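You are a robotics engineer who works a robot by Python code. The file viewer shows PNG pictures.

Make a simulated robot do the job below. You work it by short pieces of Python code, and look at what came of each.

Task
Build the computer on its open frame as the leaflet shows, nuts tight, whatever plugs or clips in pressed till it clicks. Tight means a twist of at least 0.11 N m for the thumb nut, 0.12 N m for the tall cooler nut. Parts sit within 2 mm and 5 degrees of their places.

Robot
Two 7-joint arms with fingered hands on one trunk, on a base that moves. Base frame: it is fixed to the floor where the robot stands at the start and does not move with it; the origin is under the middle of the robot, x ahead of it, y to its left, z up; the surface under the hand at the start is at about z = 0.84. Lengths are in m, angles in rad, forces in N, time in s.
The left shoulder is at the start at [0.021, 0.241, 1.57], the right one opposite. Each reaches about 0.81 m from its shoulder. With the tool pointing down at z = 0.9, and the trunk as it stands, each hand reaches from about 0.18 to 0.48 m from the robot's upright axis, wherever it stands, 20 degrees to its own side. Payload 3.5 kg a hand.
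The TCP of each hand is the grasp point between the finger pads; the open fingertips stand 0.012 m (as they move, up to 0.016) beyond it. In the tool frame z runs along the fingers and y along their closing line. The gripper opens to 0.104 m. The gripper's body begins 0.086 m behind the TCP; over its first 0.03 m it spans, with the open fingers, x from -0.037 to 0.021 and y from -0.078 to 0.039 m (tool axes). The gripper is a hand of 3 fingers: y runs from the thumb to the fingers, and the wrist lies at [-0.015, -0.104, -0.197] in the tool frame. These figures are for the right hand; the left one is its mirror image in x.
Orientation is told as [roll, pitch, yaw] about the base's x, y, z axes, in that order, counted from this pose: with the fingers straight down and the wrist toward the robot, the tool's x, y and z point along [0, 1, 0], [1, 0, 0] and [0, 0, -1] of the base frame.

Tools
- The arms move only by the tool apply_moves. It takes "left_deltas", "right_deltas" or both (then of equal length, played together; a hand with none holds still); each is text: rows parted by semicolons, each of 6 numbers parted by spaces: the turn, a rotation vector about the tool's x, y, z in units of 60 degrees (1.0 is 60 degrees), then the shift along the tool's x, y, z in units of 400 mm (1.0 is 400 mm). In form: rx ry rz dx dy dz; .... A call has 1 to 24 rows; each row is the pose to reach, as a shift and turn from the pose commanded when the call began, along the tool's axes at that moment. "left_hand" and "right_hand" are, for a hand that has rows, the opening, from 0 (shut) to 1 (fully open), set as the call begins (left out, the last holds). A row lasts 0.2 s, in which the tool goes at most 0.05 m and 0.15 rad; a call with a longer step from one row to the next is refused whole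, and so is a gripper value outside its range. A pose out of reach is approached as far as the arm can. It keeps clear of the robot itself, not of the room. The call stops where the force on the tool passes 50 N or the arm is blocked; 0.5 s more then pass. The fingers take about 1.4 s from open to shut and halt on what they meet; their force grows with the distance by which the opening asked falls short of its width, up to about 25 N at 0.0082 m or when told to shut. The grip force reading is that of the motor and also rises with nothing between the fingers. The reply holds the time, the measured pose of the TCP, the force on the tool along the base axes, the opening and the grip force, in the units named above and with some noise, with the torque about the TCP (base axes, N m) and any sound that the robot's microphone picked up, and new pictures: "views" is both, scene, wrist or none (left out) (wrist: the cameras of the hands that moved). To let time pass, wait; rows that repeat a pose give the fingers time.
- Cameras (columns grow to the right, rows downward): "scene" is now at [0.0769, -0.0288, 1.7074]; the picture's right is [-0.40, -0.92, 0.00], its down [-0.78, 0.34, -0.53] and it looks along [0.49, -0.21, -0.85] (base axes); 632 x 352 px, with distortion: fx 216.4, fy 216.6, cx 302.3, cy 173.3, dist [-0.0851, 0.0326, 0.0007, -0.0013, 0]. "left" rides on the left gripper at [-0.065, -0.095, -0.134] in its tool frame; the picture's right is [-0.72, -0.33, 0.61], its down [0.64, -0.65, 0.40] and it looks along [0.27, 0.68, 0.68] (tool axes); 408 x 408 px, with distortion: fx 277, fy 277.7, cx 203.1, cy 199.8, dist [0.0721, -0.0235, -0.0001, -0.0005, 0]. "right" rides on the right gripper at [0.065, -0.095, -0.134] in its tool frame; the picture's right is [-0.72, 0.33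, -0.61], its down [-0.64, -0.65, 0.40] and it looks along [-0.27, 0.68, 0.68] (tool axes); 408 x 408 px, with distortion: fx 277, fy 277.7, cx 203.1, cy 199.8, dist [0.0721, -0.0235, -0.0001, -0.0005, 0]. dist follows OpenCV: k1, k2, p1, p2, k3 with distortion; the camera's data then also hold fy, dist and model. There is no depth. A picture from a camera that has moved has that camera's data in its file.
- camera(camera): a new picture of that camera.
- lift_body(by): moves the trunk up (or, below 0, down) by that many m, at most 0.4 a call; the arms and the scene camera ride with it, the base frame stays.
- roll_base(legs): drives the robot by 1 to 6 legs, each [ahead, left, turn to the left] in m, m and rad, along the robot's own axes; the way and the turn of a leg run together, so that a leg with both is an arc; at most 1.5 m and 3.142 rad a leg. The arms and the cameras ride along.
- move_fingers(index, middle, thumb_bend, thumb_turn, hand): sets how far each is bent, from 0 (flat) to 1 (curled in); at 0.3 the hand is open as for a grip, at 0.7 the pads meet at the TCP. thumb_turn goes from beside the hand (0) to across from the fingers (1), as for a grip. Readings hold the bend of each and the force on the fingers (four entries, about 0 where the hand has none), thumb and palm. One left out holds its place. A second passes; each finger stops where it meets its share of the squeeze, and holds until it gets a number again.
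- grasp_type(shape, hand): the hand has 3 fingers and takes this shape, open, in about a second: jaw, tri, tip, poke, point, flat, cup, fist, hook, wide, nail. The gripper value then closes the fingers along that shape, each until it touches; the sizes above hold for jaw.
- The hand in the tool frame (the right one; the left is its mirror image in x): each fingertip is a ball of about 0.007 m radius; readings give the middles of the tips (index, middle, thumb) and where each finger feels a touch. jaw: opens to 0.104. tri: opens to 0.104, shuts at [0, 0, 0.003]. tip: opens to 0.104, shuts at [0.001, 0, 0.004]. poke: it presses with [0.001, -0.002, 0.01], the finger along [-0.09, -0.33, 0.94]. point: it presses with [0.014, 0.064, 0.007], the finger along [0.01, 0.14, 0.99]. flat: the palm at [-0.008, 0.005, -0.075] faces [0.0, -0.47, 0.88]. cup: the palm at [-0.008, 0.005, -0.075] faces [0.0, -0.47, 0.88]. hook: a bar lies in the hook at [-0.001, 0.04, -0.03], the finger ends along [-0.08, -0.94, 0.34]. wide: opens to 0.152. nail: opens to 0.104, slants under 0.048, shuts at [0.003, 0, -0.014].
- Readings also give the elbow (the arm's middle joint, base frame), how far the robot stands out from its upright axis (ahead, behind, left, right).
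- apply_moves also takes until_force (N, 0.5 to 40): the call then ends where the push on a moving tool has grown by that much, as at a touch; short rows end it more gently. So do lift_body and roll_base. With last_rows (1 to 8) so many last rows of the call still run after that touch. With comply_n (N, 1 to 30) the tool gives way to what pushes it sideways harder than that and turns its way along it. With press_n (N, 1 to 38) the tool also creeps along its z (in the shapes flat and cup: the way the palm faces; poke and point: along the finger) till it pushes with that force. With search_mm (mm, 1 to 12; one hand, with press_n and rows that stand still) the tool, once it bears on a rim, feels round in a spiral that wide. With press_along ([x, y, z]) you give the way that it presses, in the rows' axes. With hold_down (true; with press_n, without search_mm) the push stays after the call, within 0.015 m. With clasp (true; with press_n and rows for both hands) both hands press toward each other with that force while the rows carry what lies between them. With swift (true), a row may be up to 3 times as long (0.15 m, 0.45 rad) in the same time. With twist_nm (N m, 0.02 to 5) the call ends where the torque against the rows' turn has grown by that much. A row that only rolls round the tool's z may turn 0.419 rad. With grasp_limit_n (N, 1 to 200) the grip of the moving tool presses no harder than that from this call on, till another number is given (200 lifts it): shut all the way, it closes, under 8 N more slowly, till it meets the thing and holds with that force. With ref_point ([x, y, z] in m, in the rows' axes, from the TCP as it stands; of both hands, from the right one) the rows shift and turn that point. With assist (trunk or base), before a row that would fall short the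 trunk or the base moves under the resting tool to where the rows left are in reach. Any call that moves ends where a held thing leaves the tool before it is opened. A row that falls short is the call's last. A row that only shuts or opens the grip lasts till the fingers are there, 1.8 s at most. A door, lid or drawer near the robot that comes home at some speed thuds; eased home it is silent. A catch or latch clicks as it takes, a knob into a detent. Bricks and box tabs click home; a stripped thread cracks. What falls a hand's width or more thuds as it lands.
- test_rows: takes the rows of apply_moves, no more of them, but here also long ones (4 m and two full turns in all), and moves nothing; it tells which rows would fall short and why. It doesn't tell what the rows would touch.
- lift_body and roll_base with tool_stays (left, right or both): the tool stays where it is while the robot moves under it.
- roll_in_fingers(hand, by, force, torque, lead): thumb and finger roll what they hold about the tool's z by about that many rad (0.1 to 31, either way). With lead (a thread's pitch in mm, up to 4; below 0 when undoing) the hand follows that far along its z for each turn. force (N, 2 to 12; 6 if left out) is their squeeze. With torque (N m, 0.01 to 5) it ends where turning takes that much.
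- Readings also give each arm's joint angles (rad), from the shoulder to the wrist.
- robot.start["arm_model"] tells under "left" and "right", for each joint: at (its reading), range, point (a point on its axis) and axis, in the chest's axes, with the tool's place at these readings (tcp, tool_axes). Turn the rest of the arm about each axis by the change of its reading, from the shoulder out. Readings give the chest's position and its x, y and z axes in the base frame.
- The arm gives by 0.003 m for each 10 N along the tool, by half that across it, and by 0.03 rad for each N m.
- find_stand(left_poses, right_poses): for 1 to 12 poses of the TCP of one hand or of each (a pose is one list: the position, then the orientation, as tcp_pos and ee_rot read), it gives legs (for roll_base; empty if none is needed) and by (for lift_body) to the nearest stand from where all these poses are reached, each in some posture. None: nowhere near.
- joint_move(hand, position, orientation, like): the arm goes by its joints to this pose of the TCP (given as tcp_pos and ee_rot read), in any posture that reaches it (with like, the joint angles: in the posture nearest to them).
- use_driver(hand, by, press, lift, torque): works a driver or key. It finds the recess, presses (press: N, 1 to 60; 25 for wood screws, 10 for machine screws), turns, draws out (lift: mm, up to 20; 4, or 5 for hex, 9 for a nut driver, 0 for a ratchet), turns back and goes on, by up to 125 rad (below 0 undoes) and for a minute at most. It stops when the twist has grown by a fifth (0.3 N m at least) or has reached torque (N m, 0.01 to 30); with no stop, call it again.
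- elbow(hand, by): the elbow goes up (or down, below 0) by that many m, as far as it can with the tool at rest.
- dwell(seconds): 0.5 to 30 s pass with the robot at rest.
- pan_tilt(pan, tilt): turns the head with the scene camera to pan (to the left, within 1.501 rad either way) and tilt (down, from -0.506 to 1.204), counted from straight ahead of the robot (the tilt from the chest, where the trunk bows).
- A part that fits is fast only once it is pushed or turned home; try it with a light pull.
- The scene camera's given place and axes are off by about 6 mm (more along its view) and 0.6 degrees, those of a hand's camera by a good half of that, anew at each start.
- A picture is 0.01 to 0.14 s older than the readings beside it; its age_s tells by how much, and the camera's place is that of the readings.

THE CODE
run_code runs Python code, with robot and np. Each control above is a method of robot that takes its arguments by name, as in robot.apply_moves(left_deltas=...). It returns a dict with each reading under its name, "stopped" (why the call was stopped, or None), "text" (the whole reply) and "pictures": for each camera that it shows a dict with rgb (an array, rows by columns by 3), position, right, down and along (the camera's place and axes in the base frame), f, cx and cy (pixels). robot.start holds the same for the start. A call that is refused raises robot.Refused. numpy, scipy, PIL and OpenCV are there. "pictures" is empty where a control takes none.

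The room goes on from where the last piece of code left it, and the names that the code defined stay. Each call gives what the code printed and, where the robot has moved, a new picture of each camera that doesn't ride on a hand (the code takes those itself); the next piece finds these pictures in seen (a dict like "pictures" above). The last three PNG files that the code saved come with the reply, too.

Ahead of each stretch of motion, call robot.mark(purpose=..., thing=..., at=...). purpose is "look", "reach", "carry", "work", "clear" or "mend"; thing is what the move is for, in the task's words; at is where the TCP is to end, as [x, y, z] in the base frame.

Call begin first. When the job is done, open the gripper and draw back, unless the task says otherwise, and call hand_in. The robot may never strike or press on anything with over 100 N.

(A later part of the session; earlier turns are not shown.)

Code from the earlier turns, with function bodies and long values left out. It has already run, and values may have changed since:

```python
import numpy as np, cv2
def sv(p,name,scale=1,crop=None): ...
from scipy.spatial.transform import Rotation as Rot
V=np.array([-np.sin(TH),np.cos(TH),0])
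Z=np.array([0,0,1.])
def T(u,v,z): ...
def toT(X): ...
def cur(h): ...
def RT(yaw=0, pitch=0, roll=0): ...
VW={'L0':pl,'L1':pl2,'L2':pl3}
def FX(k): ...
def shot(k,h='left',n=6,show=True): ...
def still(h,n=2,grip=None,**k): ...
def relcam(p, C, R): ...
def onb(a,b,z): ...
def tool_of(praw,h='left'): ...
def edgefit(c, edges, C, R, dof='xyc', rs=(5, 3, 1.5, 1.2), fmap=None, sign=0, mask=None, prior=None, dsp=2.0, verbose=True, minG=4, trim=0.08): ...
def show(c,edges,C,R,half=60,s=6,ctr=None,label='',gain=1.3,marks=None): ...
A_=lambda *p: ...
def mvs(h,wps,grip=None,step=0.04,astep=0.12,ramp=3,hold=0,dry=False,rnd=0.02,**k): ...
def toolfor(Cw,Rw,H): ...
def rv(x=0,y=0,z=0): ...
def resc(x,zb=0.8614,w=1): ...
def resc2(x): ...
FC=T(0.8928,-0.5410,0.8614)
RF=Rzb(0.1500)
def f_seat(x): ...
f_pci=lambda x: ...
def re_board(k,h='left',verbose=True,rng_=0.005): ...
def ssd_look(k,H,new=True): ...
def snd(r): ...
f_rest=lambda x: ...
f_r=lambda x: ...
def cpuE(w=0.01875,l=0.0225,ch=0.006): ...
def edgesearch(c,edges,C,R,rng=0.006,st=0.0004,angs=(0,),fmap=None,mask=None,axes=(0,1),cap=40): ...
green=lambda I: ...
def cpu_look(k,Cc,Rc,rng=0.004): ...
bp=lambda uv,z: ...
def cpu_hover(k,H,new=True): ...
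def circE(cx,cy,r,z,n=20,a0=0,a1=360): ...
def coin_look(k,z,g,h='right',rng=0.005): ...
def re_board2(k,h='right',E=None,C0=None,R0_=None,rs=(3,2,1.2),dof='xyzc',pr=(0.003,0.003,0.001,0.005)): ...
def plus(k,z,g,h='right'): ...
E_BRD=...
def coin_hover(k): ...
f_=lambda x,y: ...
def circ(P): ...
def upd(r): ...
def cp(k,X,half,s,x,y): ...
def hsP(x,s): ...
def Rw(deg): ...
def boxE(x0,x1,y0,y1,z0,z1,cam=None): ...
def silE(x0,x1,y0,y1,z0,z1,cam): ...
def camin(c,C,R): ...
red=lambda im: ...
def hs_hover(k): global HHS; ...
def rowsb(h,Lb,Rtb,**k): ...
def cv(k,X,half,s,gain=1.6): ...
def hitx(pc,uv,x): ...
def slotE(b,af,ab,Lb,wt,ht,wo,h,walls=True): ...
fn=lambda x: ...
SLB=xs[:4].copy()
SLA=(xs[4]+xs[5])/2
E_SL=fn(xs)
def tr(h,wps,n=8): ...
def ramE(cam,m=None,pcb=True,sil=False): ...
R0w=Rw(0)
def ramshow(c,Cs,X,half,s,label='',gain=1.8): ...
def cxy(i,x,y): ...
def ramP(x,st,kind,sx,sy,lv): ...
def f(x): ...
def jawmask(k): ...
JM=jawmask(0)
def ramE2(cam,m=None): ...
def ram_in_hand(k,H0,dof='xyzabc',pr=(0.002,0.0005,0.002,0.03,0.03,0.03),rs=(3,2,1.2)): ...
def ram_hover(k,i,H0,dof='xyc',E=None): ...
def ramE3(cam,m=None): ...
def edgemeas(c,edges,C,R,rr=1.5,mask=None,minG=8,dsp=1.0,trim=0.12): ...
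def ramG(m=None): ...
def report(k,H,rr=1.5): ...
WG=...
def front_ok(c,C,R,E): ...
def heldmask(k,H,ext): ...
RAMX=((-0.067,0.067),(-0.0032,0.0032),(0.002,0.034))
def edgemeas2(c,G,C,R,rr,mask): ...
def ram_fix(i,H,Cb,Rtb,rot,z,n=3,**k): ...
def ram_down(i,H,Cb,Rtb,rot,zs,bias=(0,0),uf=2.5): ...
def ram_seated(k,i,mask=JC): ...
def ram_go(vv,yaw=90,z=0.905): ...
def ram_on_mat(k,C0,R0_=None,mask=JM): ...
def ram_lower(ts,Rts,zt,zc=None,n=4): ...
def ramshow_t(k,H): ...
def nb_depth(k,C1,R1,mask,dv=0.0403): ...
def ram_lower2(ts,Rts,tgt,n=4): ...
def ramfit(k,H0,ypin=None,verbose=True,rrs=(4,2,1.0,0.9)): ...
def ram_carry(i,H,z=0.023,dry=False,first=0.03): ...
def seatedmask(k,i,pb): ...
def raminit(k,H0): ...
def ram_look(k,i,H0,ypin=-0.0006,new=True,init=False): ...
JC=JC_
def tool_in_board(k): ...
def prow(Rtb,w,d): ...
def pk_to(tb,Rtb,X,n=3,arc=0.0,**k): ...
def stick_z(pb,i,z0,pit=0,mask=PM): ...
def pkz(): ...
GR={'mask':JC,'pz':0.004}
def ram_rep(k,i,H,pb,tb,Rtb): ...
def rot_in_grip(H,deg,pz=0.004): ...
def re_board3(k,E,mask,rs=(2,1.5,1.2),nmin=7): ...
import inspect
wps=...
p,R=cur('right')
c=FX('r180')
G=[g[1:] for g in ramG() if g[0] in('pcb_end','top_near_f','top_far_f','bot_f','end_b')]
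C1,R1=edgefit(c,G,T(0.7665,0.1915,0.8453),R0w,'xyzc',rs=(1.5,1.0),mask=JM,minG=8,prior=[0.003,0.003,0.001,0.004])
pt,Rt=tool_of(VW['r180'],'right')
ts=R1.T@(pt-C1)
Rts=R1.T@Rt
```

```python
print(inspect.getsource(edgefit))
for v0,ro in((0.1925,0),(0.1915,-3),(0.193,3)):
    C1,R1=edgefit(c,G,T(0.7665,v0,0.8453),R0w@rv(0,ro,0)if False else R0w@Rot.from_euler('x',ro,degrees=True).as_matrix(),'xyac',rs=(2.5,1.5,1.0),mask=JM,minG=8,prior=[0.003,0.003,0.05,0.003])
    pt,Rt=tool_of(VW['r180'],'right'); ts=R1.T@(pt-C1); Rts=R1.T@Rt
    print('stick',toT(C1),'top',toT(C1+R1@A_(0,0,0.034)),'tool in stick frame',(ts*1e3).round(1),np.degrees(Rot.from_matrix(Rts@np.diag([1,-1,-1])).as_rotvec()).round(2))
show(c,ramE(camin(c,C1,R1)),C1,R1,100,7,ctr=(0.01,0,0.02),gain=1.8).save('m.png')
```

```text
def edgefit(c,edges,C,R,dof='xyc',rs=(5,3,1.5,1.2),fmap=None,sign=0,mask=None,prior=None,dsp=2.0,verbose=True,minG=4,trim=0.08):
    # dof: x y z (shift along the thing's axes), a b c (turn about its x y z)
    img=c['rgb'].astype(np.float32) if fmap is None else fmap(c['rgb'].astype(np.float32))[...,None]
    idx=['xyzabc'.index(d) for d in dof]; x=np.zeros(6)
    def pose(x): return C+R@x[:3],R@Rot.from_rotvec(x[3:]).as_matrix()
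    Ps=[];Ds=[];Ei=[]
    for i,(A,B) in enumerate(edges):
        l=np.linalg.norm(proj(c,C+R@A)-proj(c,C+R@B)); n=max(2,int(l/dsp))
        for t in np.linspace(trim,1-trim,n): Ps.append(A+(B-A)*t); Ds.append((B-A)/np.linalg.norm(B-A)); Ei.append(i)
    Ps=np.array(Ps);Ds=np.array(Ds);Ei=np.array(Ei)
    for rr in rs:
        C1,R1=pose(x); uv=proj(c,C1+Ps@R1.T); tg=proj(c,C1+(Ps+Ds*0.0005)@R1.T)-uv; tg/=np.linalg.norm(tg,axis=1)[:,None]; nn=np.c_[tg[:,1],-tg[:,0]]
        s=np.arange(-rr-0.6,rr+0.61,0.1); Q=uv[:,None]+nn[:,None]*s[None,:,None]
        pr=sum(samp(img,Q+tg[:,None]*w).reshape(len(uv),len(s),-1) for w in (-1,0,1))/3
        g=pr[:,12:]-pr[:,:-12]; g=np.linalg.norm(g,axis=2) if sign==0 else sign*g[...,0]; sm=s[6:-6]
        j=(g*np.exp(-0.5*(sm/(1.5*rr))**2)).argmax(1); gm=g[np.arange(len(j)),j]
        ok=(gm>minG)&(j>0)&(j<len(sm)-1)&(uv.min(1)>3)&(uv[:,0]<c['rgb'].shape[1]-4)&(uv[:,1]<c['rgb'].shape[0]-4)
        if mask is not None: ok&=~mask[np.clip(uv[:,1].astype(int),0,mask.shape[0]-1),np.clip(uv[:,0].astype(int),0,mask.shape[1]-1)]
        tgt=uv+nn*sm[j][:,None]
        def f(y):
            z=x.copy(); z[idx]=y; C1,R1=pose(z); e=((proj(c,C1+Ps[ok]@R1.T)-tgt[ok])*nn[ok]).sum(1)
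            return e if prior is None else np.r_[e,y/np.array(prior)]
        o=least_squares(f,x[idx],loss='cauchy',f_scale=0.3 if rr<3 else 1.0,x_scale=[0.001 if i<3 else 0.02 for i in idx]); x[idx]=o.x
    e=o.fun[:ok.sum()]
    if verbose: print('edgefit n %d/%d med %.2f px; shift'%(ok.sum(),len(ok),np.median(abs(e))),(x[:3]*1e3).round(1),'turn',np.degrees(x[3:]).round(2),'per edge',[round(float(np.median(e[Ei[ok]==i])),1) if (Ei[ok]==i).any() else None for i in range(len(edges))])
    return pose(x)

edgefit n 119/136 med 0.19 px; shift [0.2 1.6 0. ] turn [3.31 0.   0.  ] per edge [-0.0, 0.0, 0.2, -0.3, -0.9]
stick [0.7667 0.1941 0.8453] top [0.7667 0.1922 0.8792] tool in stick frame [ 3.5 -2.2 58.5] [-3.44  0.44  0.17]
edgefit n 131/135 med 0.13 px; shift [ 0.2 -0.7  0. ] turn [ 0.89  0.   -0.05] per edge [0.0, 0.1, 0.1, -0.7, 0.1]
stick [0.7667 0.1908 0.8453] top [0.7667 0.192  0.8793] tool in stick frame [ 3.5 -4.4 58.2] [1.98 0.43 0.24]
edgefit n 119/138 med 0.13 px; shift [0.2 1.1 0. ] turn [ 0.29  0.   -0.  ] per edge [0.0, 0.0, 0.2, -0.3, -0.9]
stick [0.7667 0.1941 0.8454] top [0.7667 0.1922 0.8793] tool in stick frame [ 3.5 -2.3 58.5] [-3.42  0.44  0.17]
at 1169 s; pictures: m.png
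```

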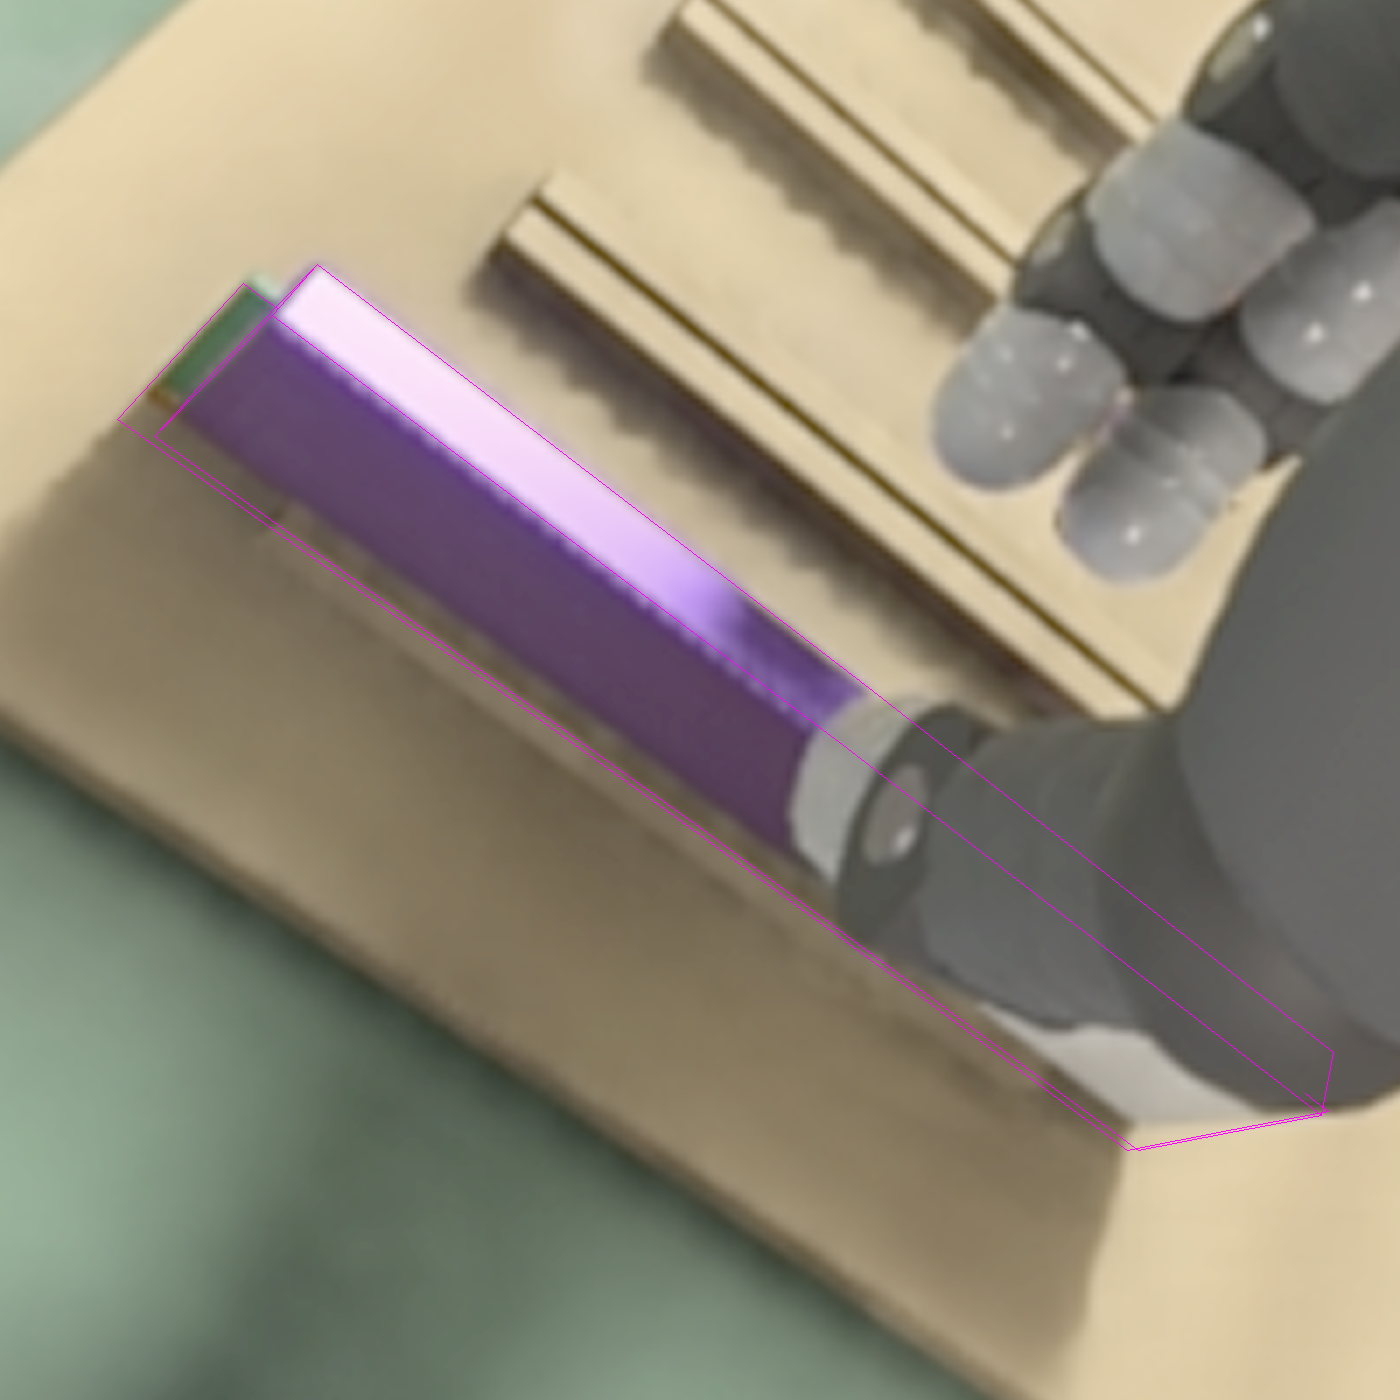

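```python
C1=T(0.7667,0.1919,0.8453); R1=R0w
ts=R1.T@(pt-C1); Rts=R1.T@Rt
ram_lower2(ts,Rts,(0.0018,-0.0007,0.034))
c=shot('r181','right',n=8,show=False)
C1,R1=edgefit(c,G,T(0.7667,0.1908,0.8453),R0w@Rot.from_euler('x',-2.1,degrees=True).as_matrix(),'xyzac',rs=(3,1.5,1.0),mask=JM,minG=8,prior=[0.003,0.003,0.002,0.01,0.003])
pt,Rt=tool_of(VW['r181'],'right'); ts=R1.T@(pt-C1); Rts=R1.T@Rt
print('stick',toT(C1),'top',toT(C1+R1@A_(0,0,0.034)),'tool in stick frame',(ts*1e3).round(1),np.degrees(Rot.from_matrix(Rts@np.diag([1,-1,-1])).as_rotvec()).round(2))
show(c,ramE(camin(c,C1,R1)),C1,R1,110,7,ctr=(0.01,0,0.02),gain=1.8).save('m.png')
```

```text
move [ -1.7   2.7 -24.3]
right T [0.7688 0.1917 0.8785] F [0.1 0.6 0.4] w 0.0261 gf 0.0 | stop: None | right joints allow a turn about the tool's z of: [1.047, -1.745]
edgefit n 133/148 med 0.08 px; shift [  1.1  -3.5 -10.5] turn [ 2.28  0.   -0.03] per edge [-0.0, -0.0, -0.0, 0.0, None]
stick [0.7678 0.1869 0.8349] top [0.7678 0.1868 0.8689] tool in stick frame [ 1.3  5.9 44.9] [-0.12 -0.28 -0.2 ]
at 1171 s; pictures: scene, m.png
```

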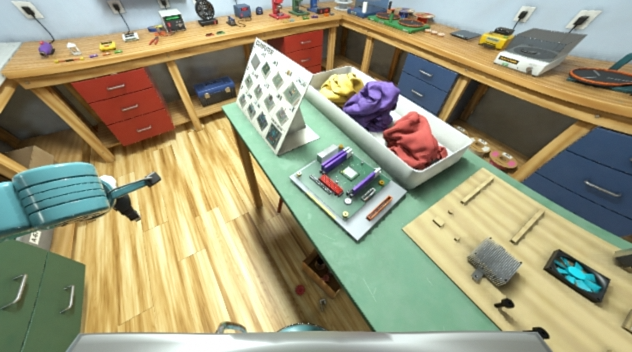

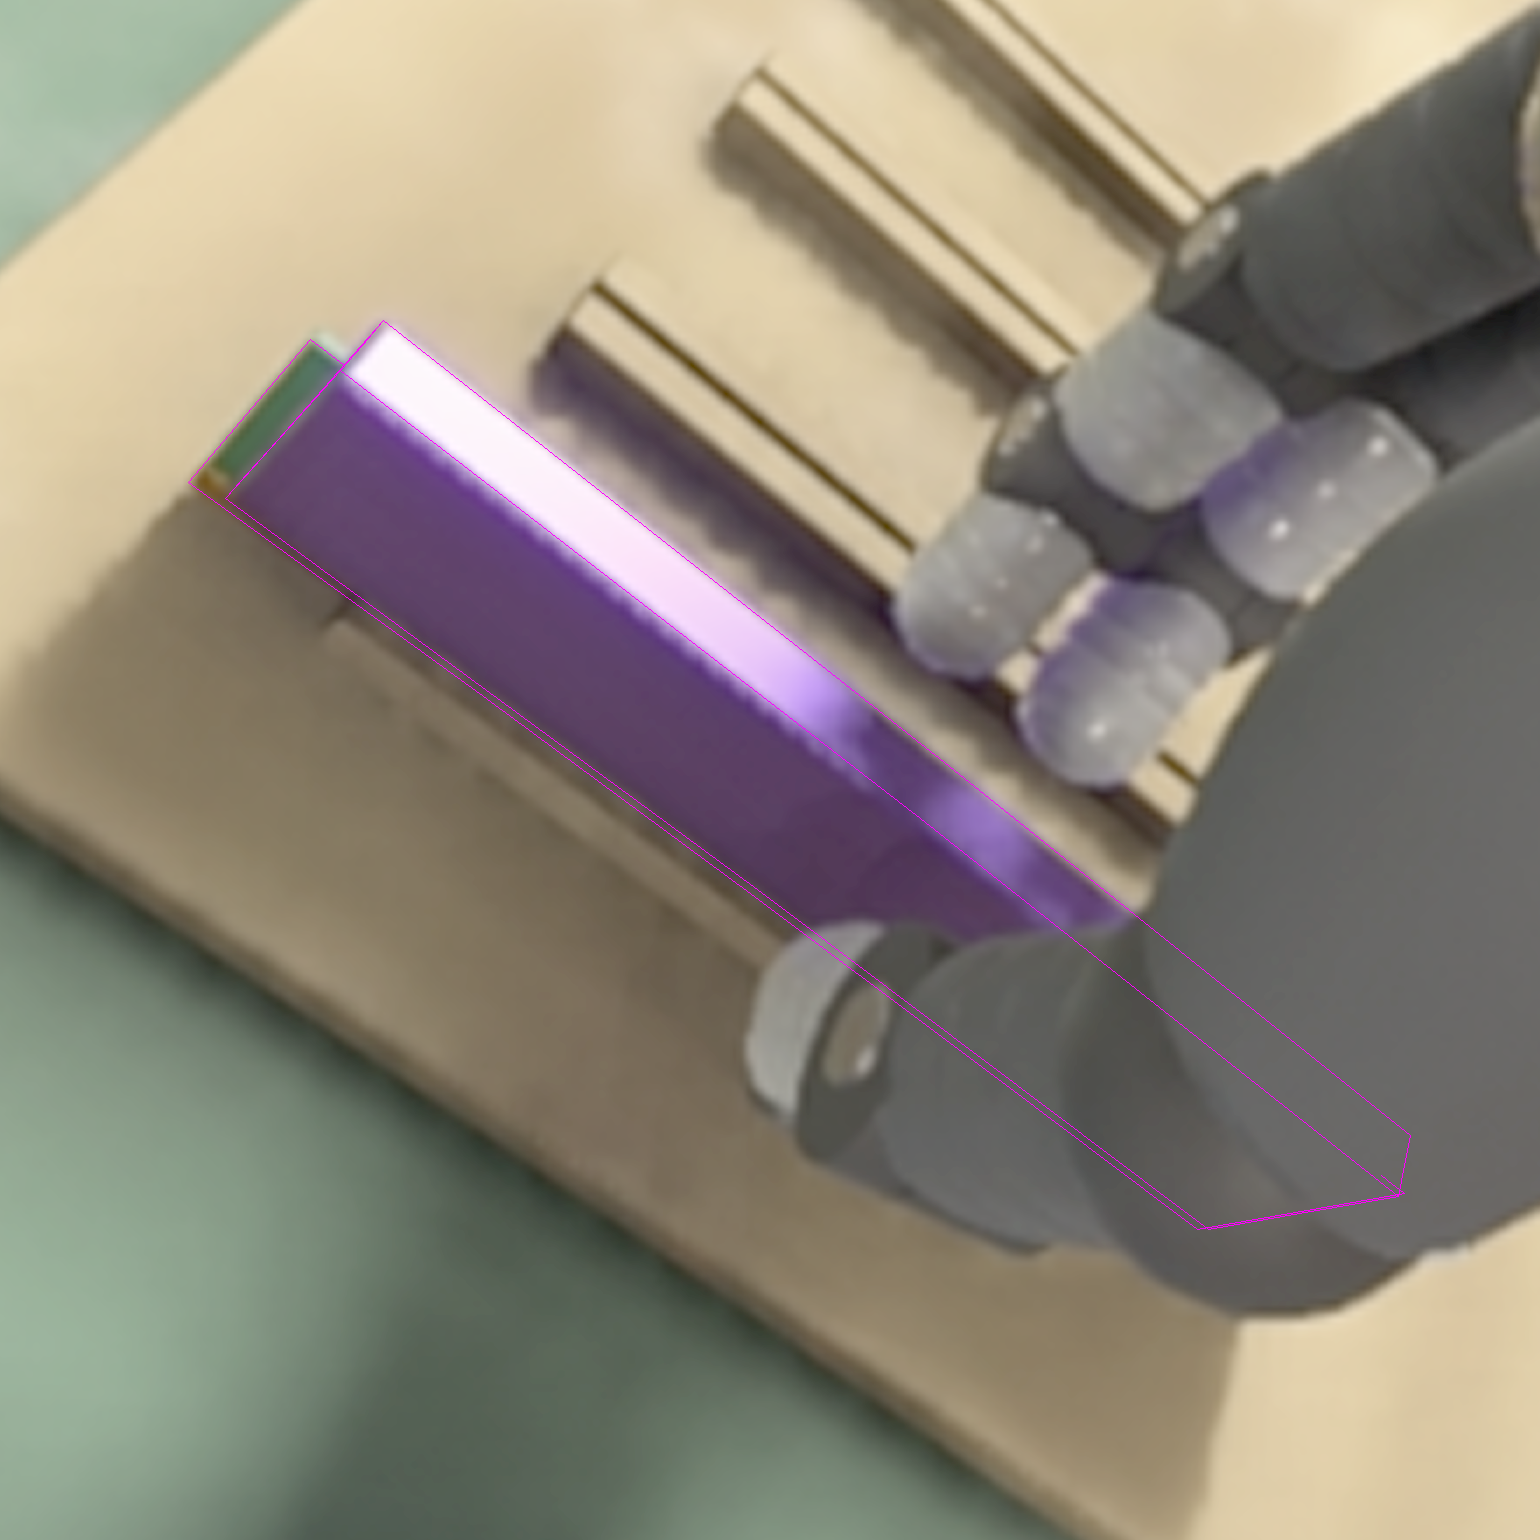

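```python
for v0,ro in((0.1908,-2.1),(0.192,0),(0.190,-4)):
    C1,R1=edgefit(c,G,T(0.7667,v0,0.8453),R0w@Rot.from_euler('x',ro,degrees=True).as_matrix(),'xyac',rs=(4,2.5,1.5,1.0),mask=JM,minG=8,prior=[0.003,0.003,0.05,0.003])
    ts=R1.T@(pt-C1); Rts=R1.T@Rt
    print('stick',toT(C1),'top',toT(C1+R1@A_(0,0,0.034)),'tool in stick frame',(ts*1e3).round(1),np.degrees(Rot.from_matrix(Rts@np.diag([1,-1,-1])).as_rotvec()).round(2))
print(toT(pt),toT(cur('right')[0]))
show(c,ramE(camin(c,C1,R1)),C1,R1,110,7,ctr=(0.01,0,0.02),gain=1.8).save('m.png')
```

```text
edgefit n 133/148 med 0.12 px; shift [1.  1.4 0. ] turn [-0.09  0.   -0.04] per edge [0.0, -0.0, 0.1, -0.6, None]
stick [0.7677 0.1922 0.8453] top [0.7677 0.1935 0.8792] tool in stick frame [ 1.5 -0.9 34.6] [ 2.25 -0.28 -0.2 ]
edgefit n 134/149 med 0.13 px; shift [1.  0.2 0. ] turn [-2.21  0.   -0.05] per edge [0.0, -0.0, 0.1, -0.7, None]
stick [0.7677 0.1922 0.8453] top [0.7677 0.1935 0.8793] tool in stick frame [ 1.5 -0.9 34.6] [ 2.27 -0.28 -0.19]
edgefit n 133/148 med 0.11 px; shift [1.  2.1 0. ] turn [ 1.81  0.   -0.03] per edge [-0.0, -0.0, 0.1, -0.6, None]
stick [0.7677 0.1921 0.8452] top [0.7677 0.1934 0.8791] tool in stick frame [ 1.5 -0.8 34.7] [ 2.25 -0.28 -0.21]
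[0.7691 0.1926 0.8799] [0.7688 0.1917 0.8785]
at 1171 s; pictures: m.png
```

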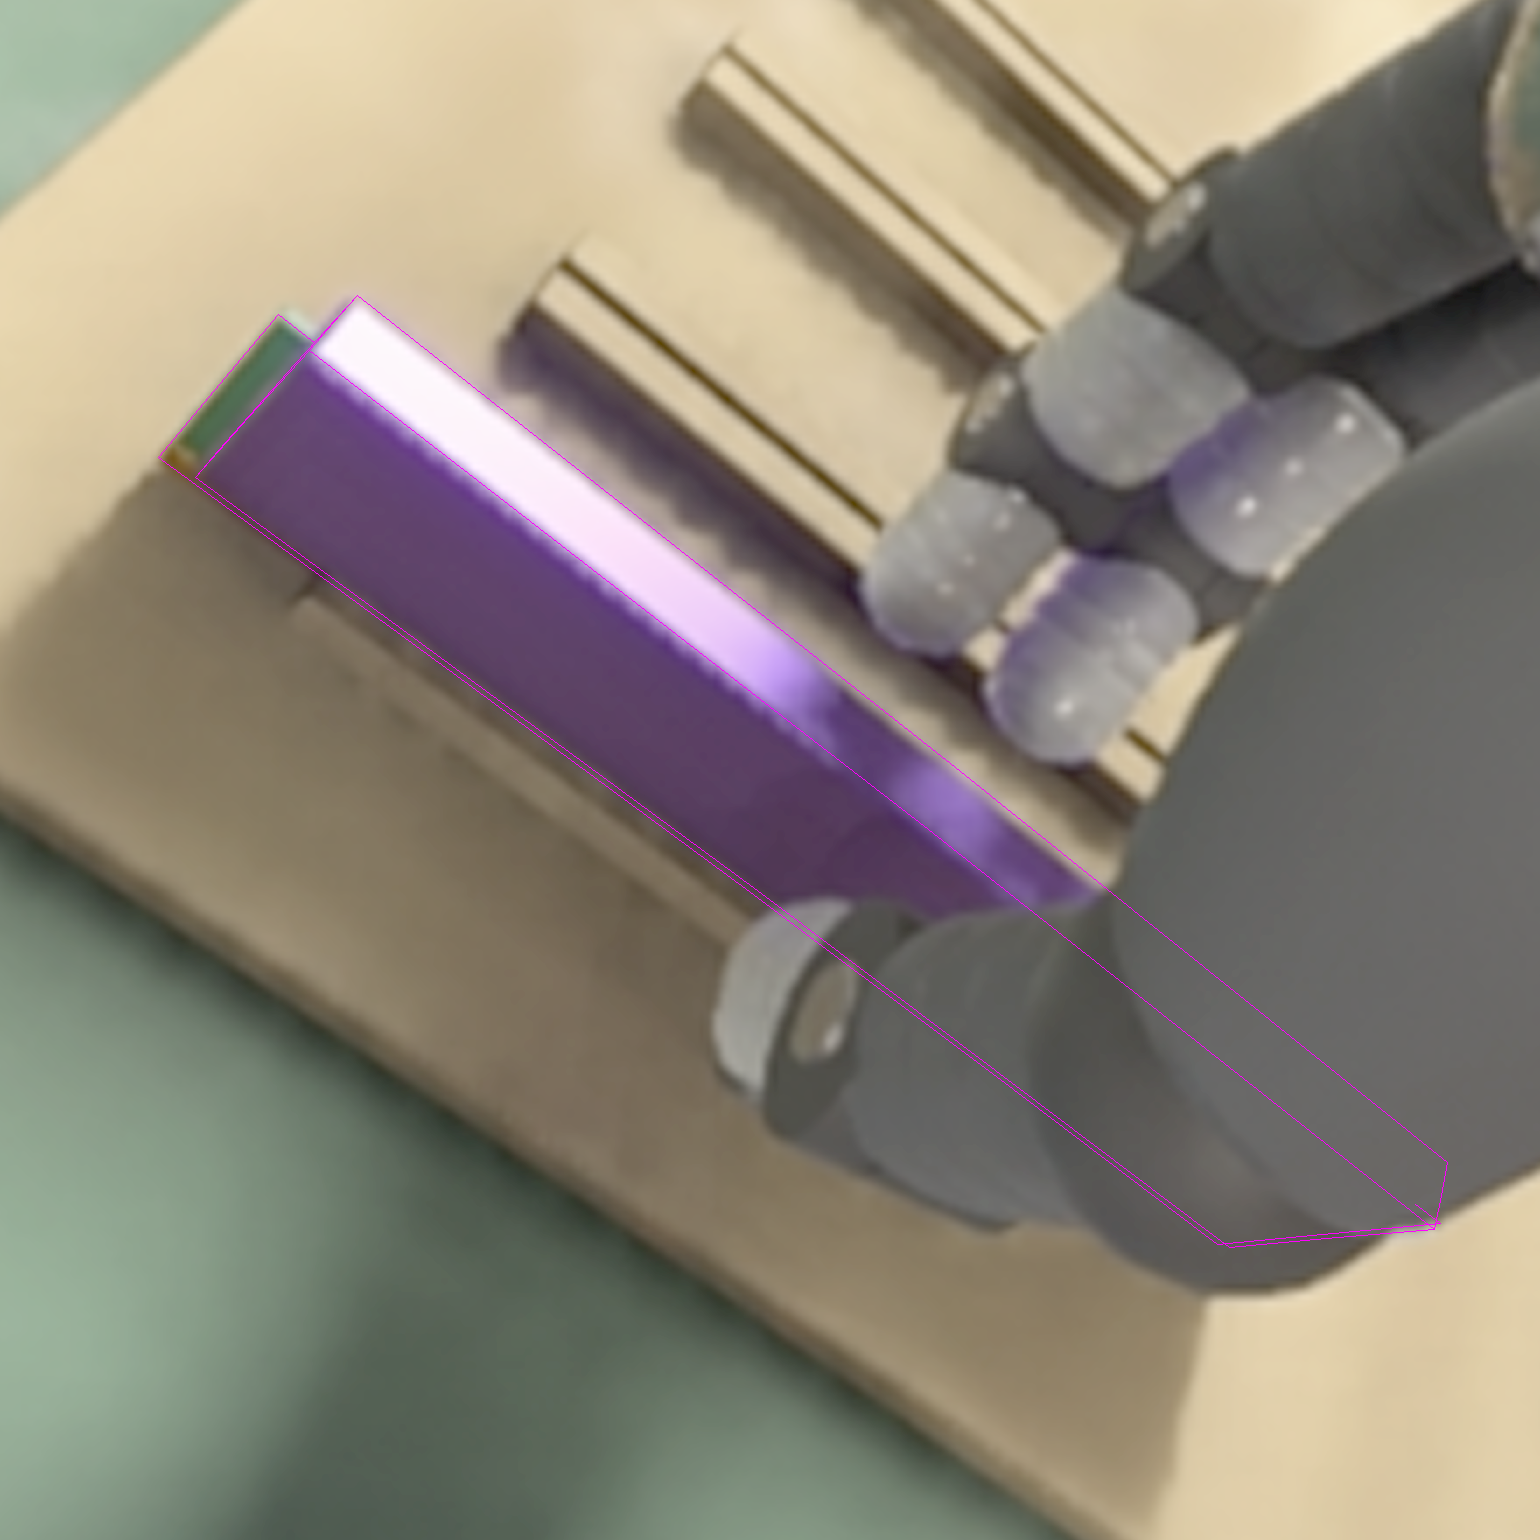

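```python
r=still('right',3,grip=0.0,grasp_limit_n=14)
print([l for l in r['text'].split('\n') if l.startswith('right_') and any(s in l for s in('finger','touch','width'))])
shot('r182','right',n=8,show=False)
H0=(A_(-0.0015,-0.0007,0.034),np.diag([1.,-1,-1]))
H=ramfit('r182',raminit('r182',H0),ypin=-0.0006,rrs=(2,1.0,0.9))
ramshow_t('r182',H)
```

```text
right T [0.7687 0.1919 0.8784] F [ 0.2 -0.2 -0.3] w 0.0007 gf 14.0 | stop: None | right joints allow a turn about the tool's z of: [1.047, -1.745]
['right_gripper_width: 0.0007', 'right_finger_force: 14.0', 'right_finger forces: [7.6, 6.5, 0.0, 0.0, 14.0, 0.0]', 'right_fingertips: [[0.006, 0.0075, 0.0046], [-0.0112, 0.0078, 0.0041], [-0.0003, -0.0097, 0.0028]]', 'right_touch: [[0.0059, 0.0029, 0.0043], [-0.0105, 0.0032, 0.0038], [0.0003, -0.0042, 0.0035]]']
init [-0.2  2.  -0.2 -0.4  0.2] 2.22
ramfit med 0.07 pos [-1.5  0.2 34.2] rot [ 0.92  0.27 -0.06] pinch y 0.7
at 1172 s; pictures: scene, m.png
```

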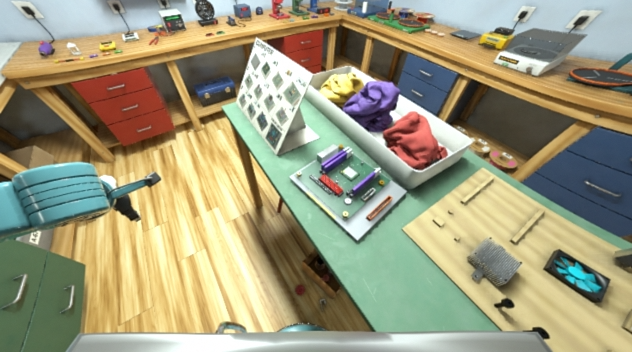

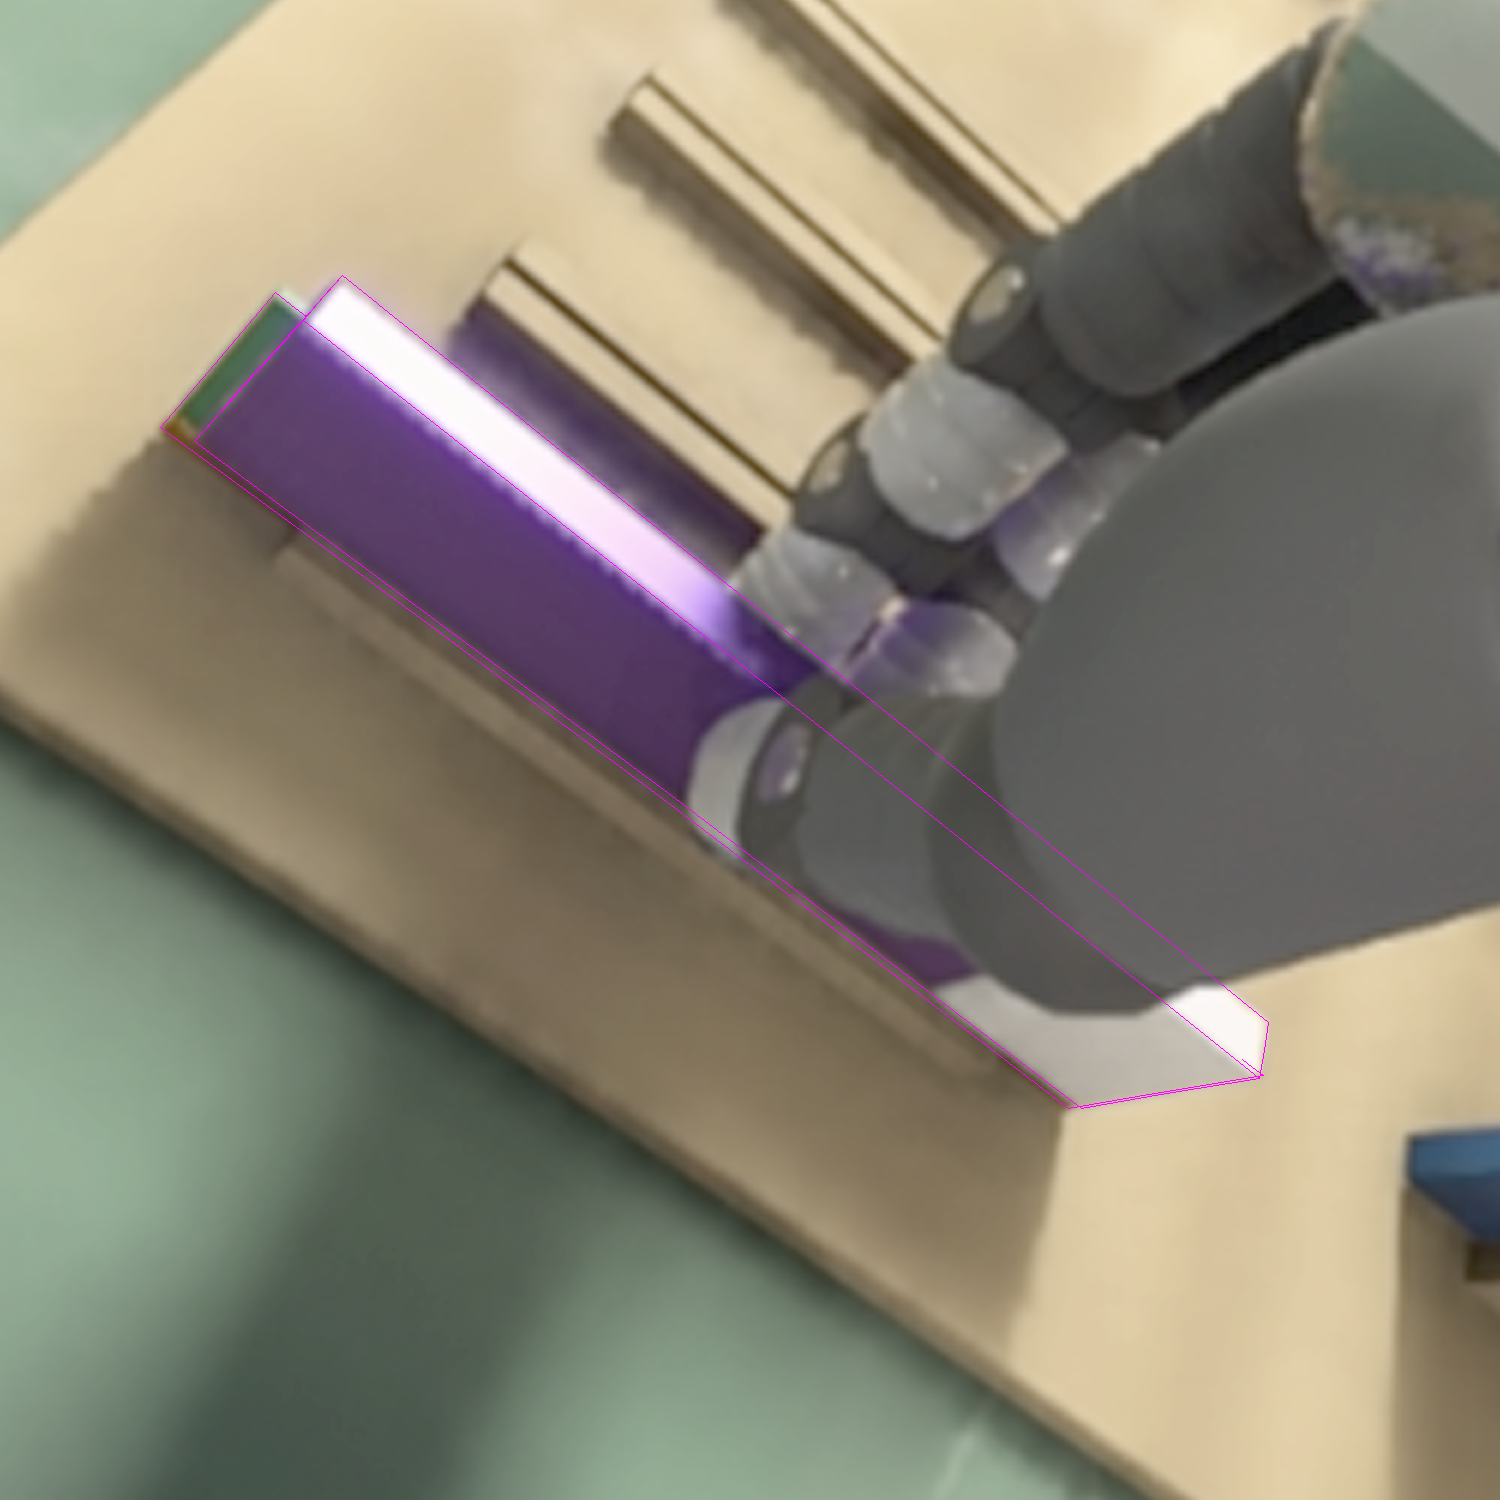

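```python
i=2
pw,Rw_=toolfor(onb(SLA,SLB[i],0.042),RF,H); p,R=cur('right'); zc=0.918+H[0][2]
wps=[(p+0.03*Z,R),(T(toT(p)[0],toT(p)[1]-0.025,zc-0.006),R),(T(0.785,-0.10,zc),RT(92)),(T(0.825,-0.28,zc+0.002),RT(95)),(T(0.855,-0.42,zc+0.004),RT(97)),(pw+0.012*Z+0.012*V,Rw_),(pw,Rw_)]
robot.mark(purpose='carry',thing='RAM stick',at=list(pw-0.031*Z))
mvs('right',wps,step=0.044)
H,Cb,Rb,Rtb,rot=ram_look('r183',2,H,init=True)
sv(VW['r183'],'l.png',3)
```

```text
right T [ 0.8572 -0.4895  0.9418] F [ 0.3 -0.1  0.3] w 0.0013 gf 13.7 | stop: None | right joints allow a turn about the tool's z of: [3.142, -1.745]
   err mm [1.9 0.6 4.2] deg 0.26
init [-0.4  0.4 -0.3 -0.5 -1.4] 2.39
ramfit med 0.07 pos [-1.8 -0.2 34.1] rot [ 0.48  0.38 -2.8 ] pinch y 0.2
board: shift [ 1.3 -3.   0.8] turn [-0.07  0.28  0.09] n 6/33 rms 0.35
edgefit n 473/1175 med 0.12 px; shift [-0.1  0.5  0.7] turn [0.   0.   0.04]  [ 0.  -2.3  1. ]
stick-slot [ 0.5  2.2 47.3] rot [-0.73  0.04 -2.67] front [ 0.4 -0.9 47.2] back [ 0.5  5.3 47.3]
at 1177 s; pictures: scene, m.png, l.png
```

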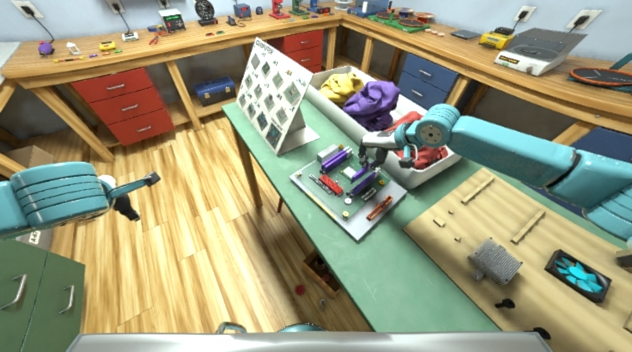

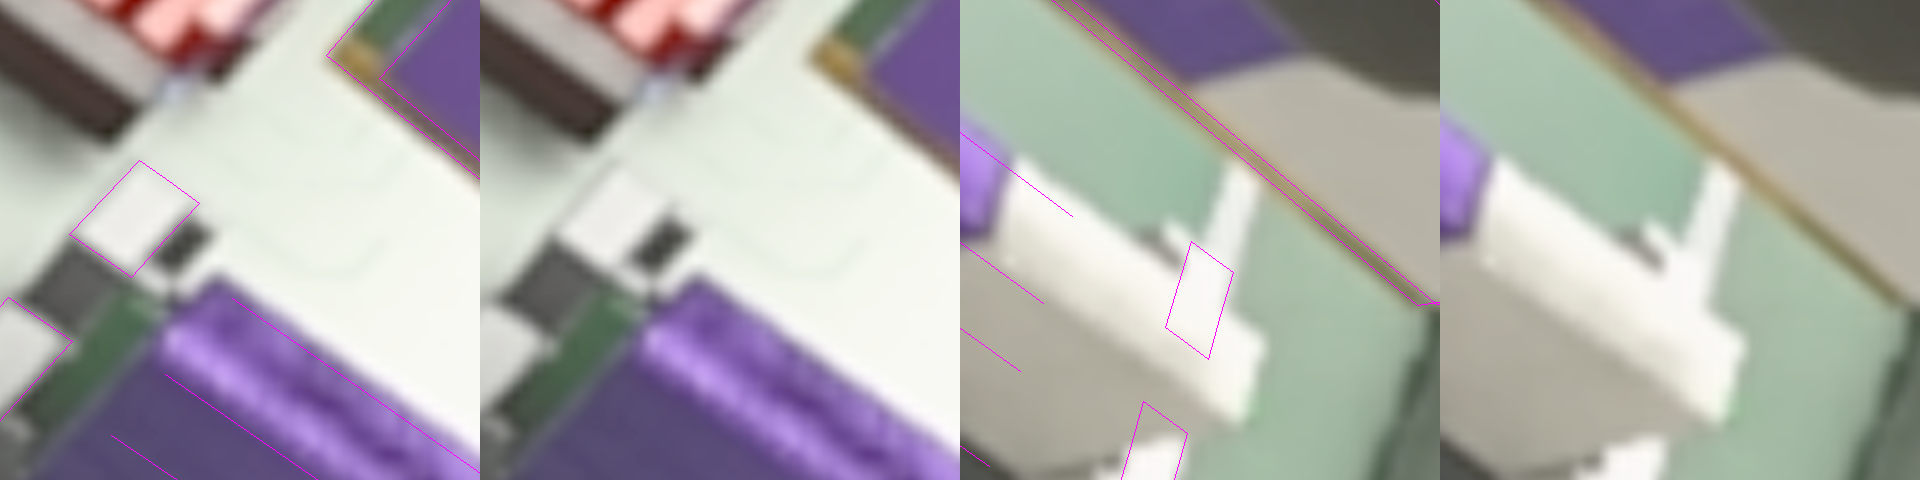

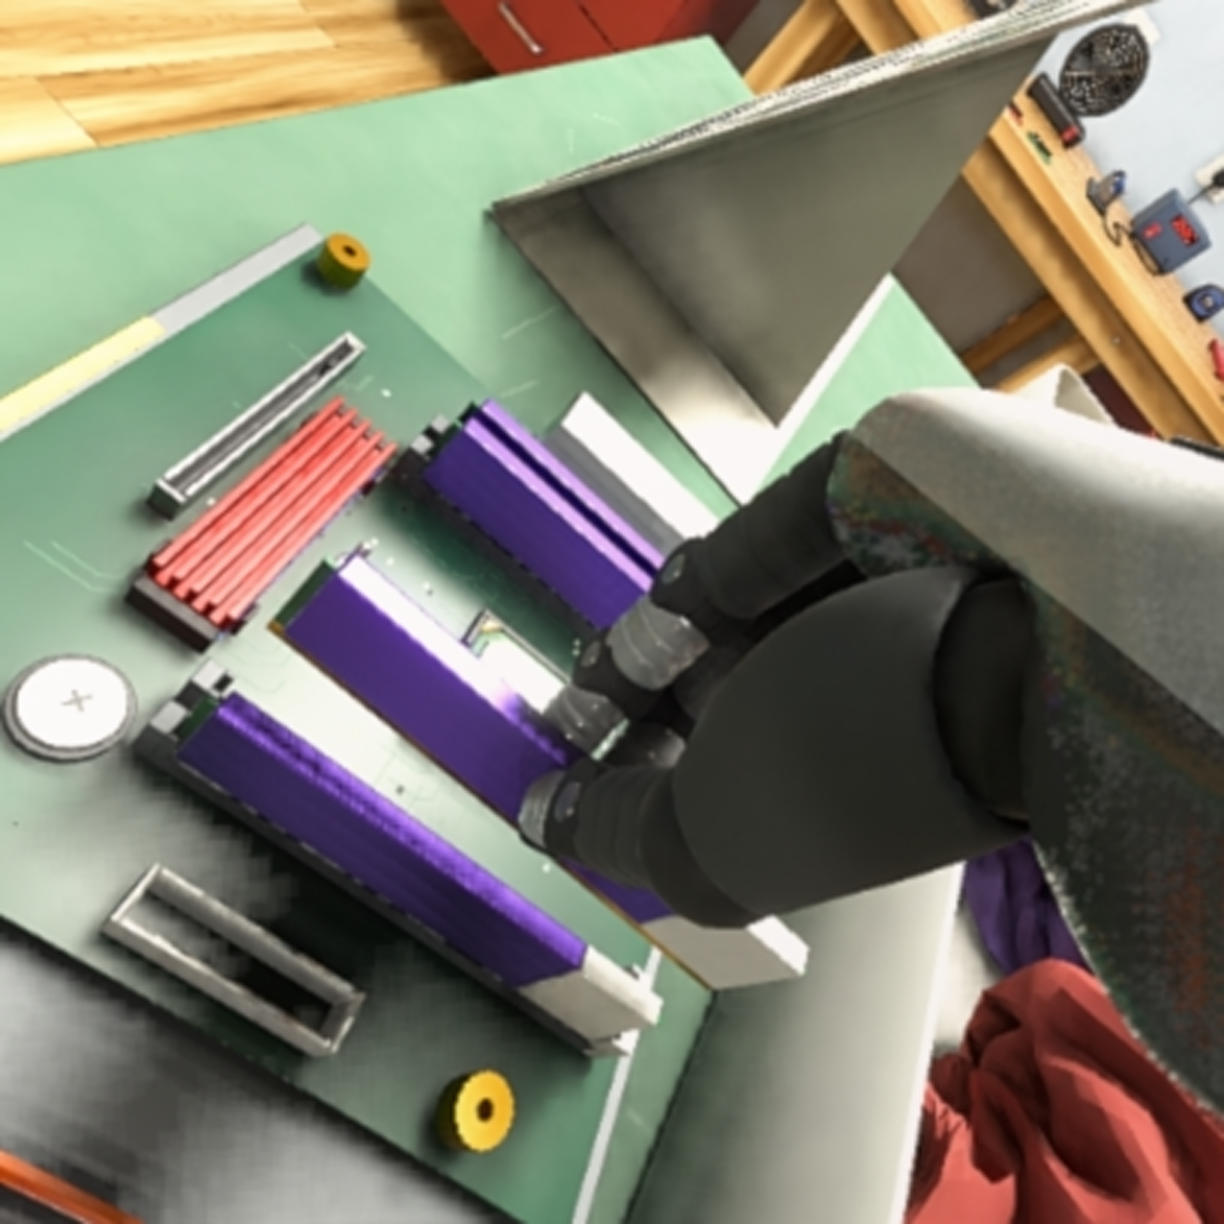

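```python
ram_down(i,H,Cb,Rtb,rot,[0.042,0.034,0.026,0.0215,0.020],bias=(-0.0001,0),uf=2.5)
H,Cb,Rb,Rtb,rot=ram_look('r184',2,H)
```

```text
right T [ 0.8567 -0.4923  0.9156] F [ 0.7  0.2 -0.7] w 0.0013 gf 13.9 | stop: None | right joints allow a turn about the tool's z of: [3.142, -1.571]
ramfit med 0.13 pos [-1.8 -1.  34.2] rot [ 1.94  0.16 -2.46] pinch y 0.1
board: shift [-0.3 -0.6  2.4] turn [-0.36 -0.03  0.17] n 6/33 rms 0.58
edgefit n 458/1276 med 0.11 px; shift [-0.1 -0.3 -0.2] turn [ 0.    0.   -0.06]  [-0.4 -1.9  0.1]
stick-slot [-0.1  0.7 19.3] rot [ 1.31 -0.02  0.19] front [-0.1  0.9 19.3] back [-0.1  0.5 19.2]
at 1178 s; pictures: scene, m.png
```

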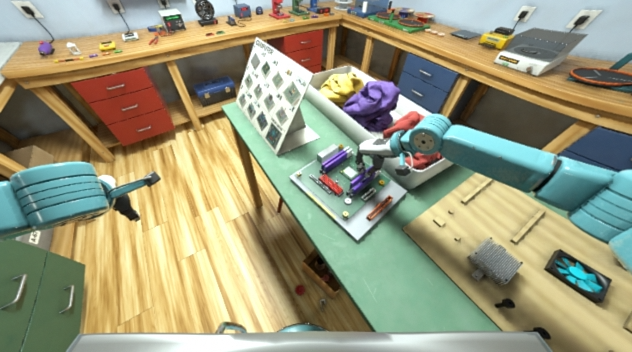

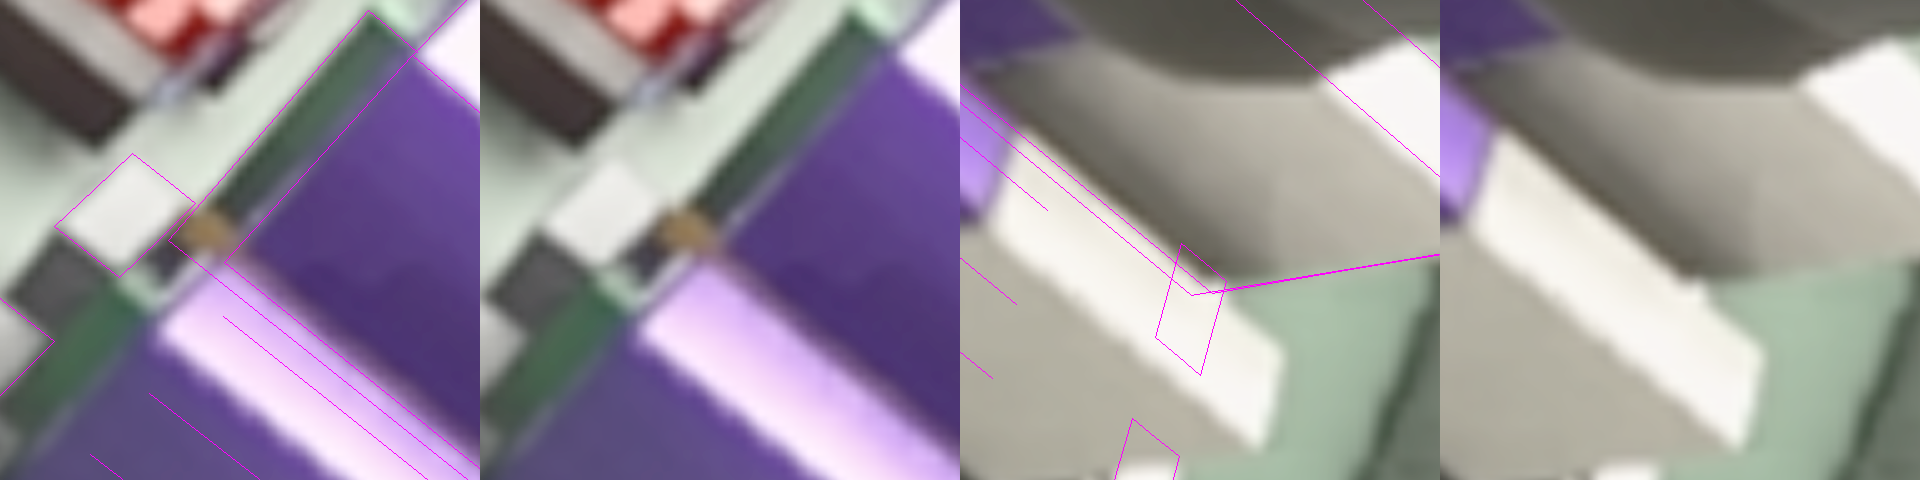

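```python
print(WG)
H183=ramfit('r183',H,ypin=-0.0006,rrs=(2,1.0,0.9))
def ram_look2(k,i,H0,new=True):
    if new: shot(k,'right',n=8,show=False)
    pb0=relcam(FX(k),FC,RF); ms=cv2.dilate(seatedmask(k,3,pb0).astype(np.uint8),np.ones((3,3),np.uint8))>0
    GR['mask']=JC|ms
    H=ramfit(k,H0,ypin=-0.0006,rrs=(1.5,1.0,0.9)); GR['mask']=JC
    m=JC|heldmask(k,H,RAMX)|seatedmask(k,3,pb0)
    pb,tb,Rtb=re_board3(k,E_BRD+E_SL,m)
    Cb,Rb,rot=ram_rep(k,i,H,pb,tb,Rtb)
    C2=tb+Rtb@H183[0]; R2=Rtb@H183[1]; print('with H183',((C2-A_(SLA,SLB[i],0))*1e3).round(1),np.degrees(Rot.from_matrix(R2).as_rotvec()).round(2))
    return H,Cb,Rb,Rtb,rot
H,Cb,Rb,Rtb,rot=ram_look2('r184',2,H183,new=False)
```

```text
{'pcb_end': (3, 0), 'bot_f': (1, 0), 'bot_b': (0.7, 0), 'top_near_f': (0.6, 0), 'end_b': (2, 0), 'end_f': (1.5, None), 'top_near_b': (0.7, 0.17), 'top_end_b': (0.7, -0.2)}
ramfit med 0.07 pos [-1.8 -0.2 34.2] rot [ 0.47  0.38 -2.81] pinch y 0.2
ramfit med 0.08 pos [-1.8  0.3 34.4] rot [-0.08  0.52 -3.03] pinch y 0.3
board: shift [-0.3 -0.6  2.4] turn [-0.36 -0.03  0.17] n 6/33 rms 0.58
edgefit n 458/1276 med 0.11 px; shift [-0.1 -0.3 -0.2] turn [ 0.    0.   -0.06]  [-0.4 -1.9  0.1]
stick-slot [-0.1 -0.6 19.1] rot [-0.71  0.29 -0.38] front [-0.1 -1.1 18.7] back [-0.1 -0.2 19.4]
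with H183 [-0.  -0.2 19.3] [-0.16  0.17 -0.16]
at 1178 s; pictures: m.png
```

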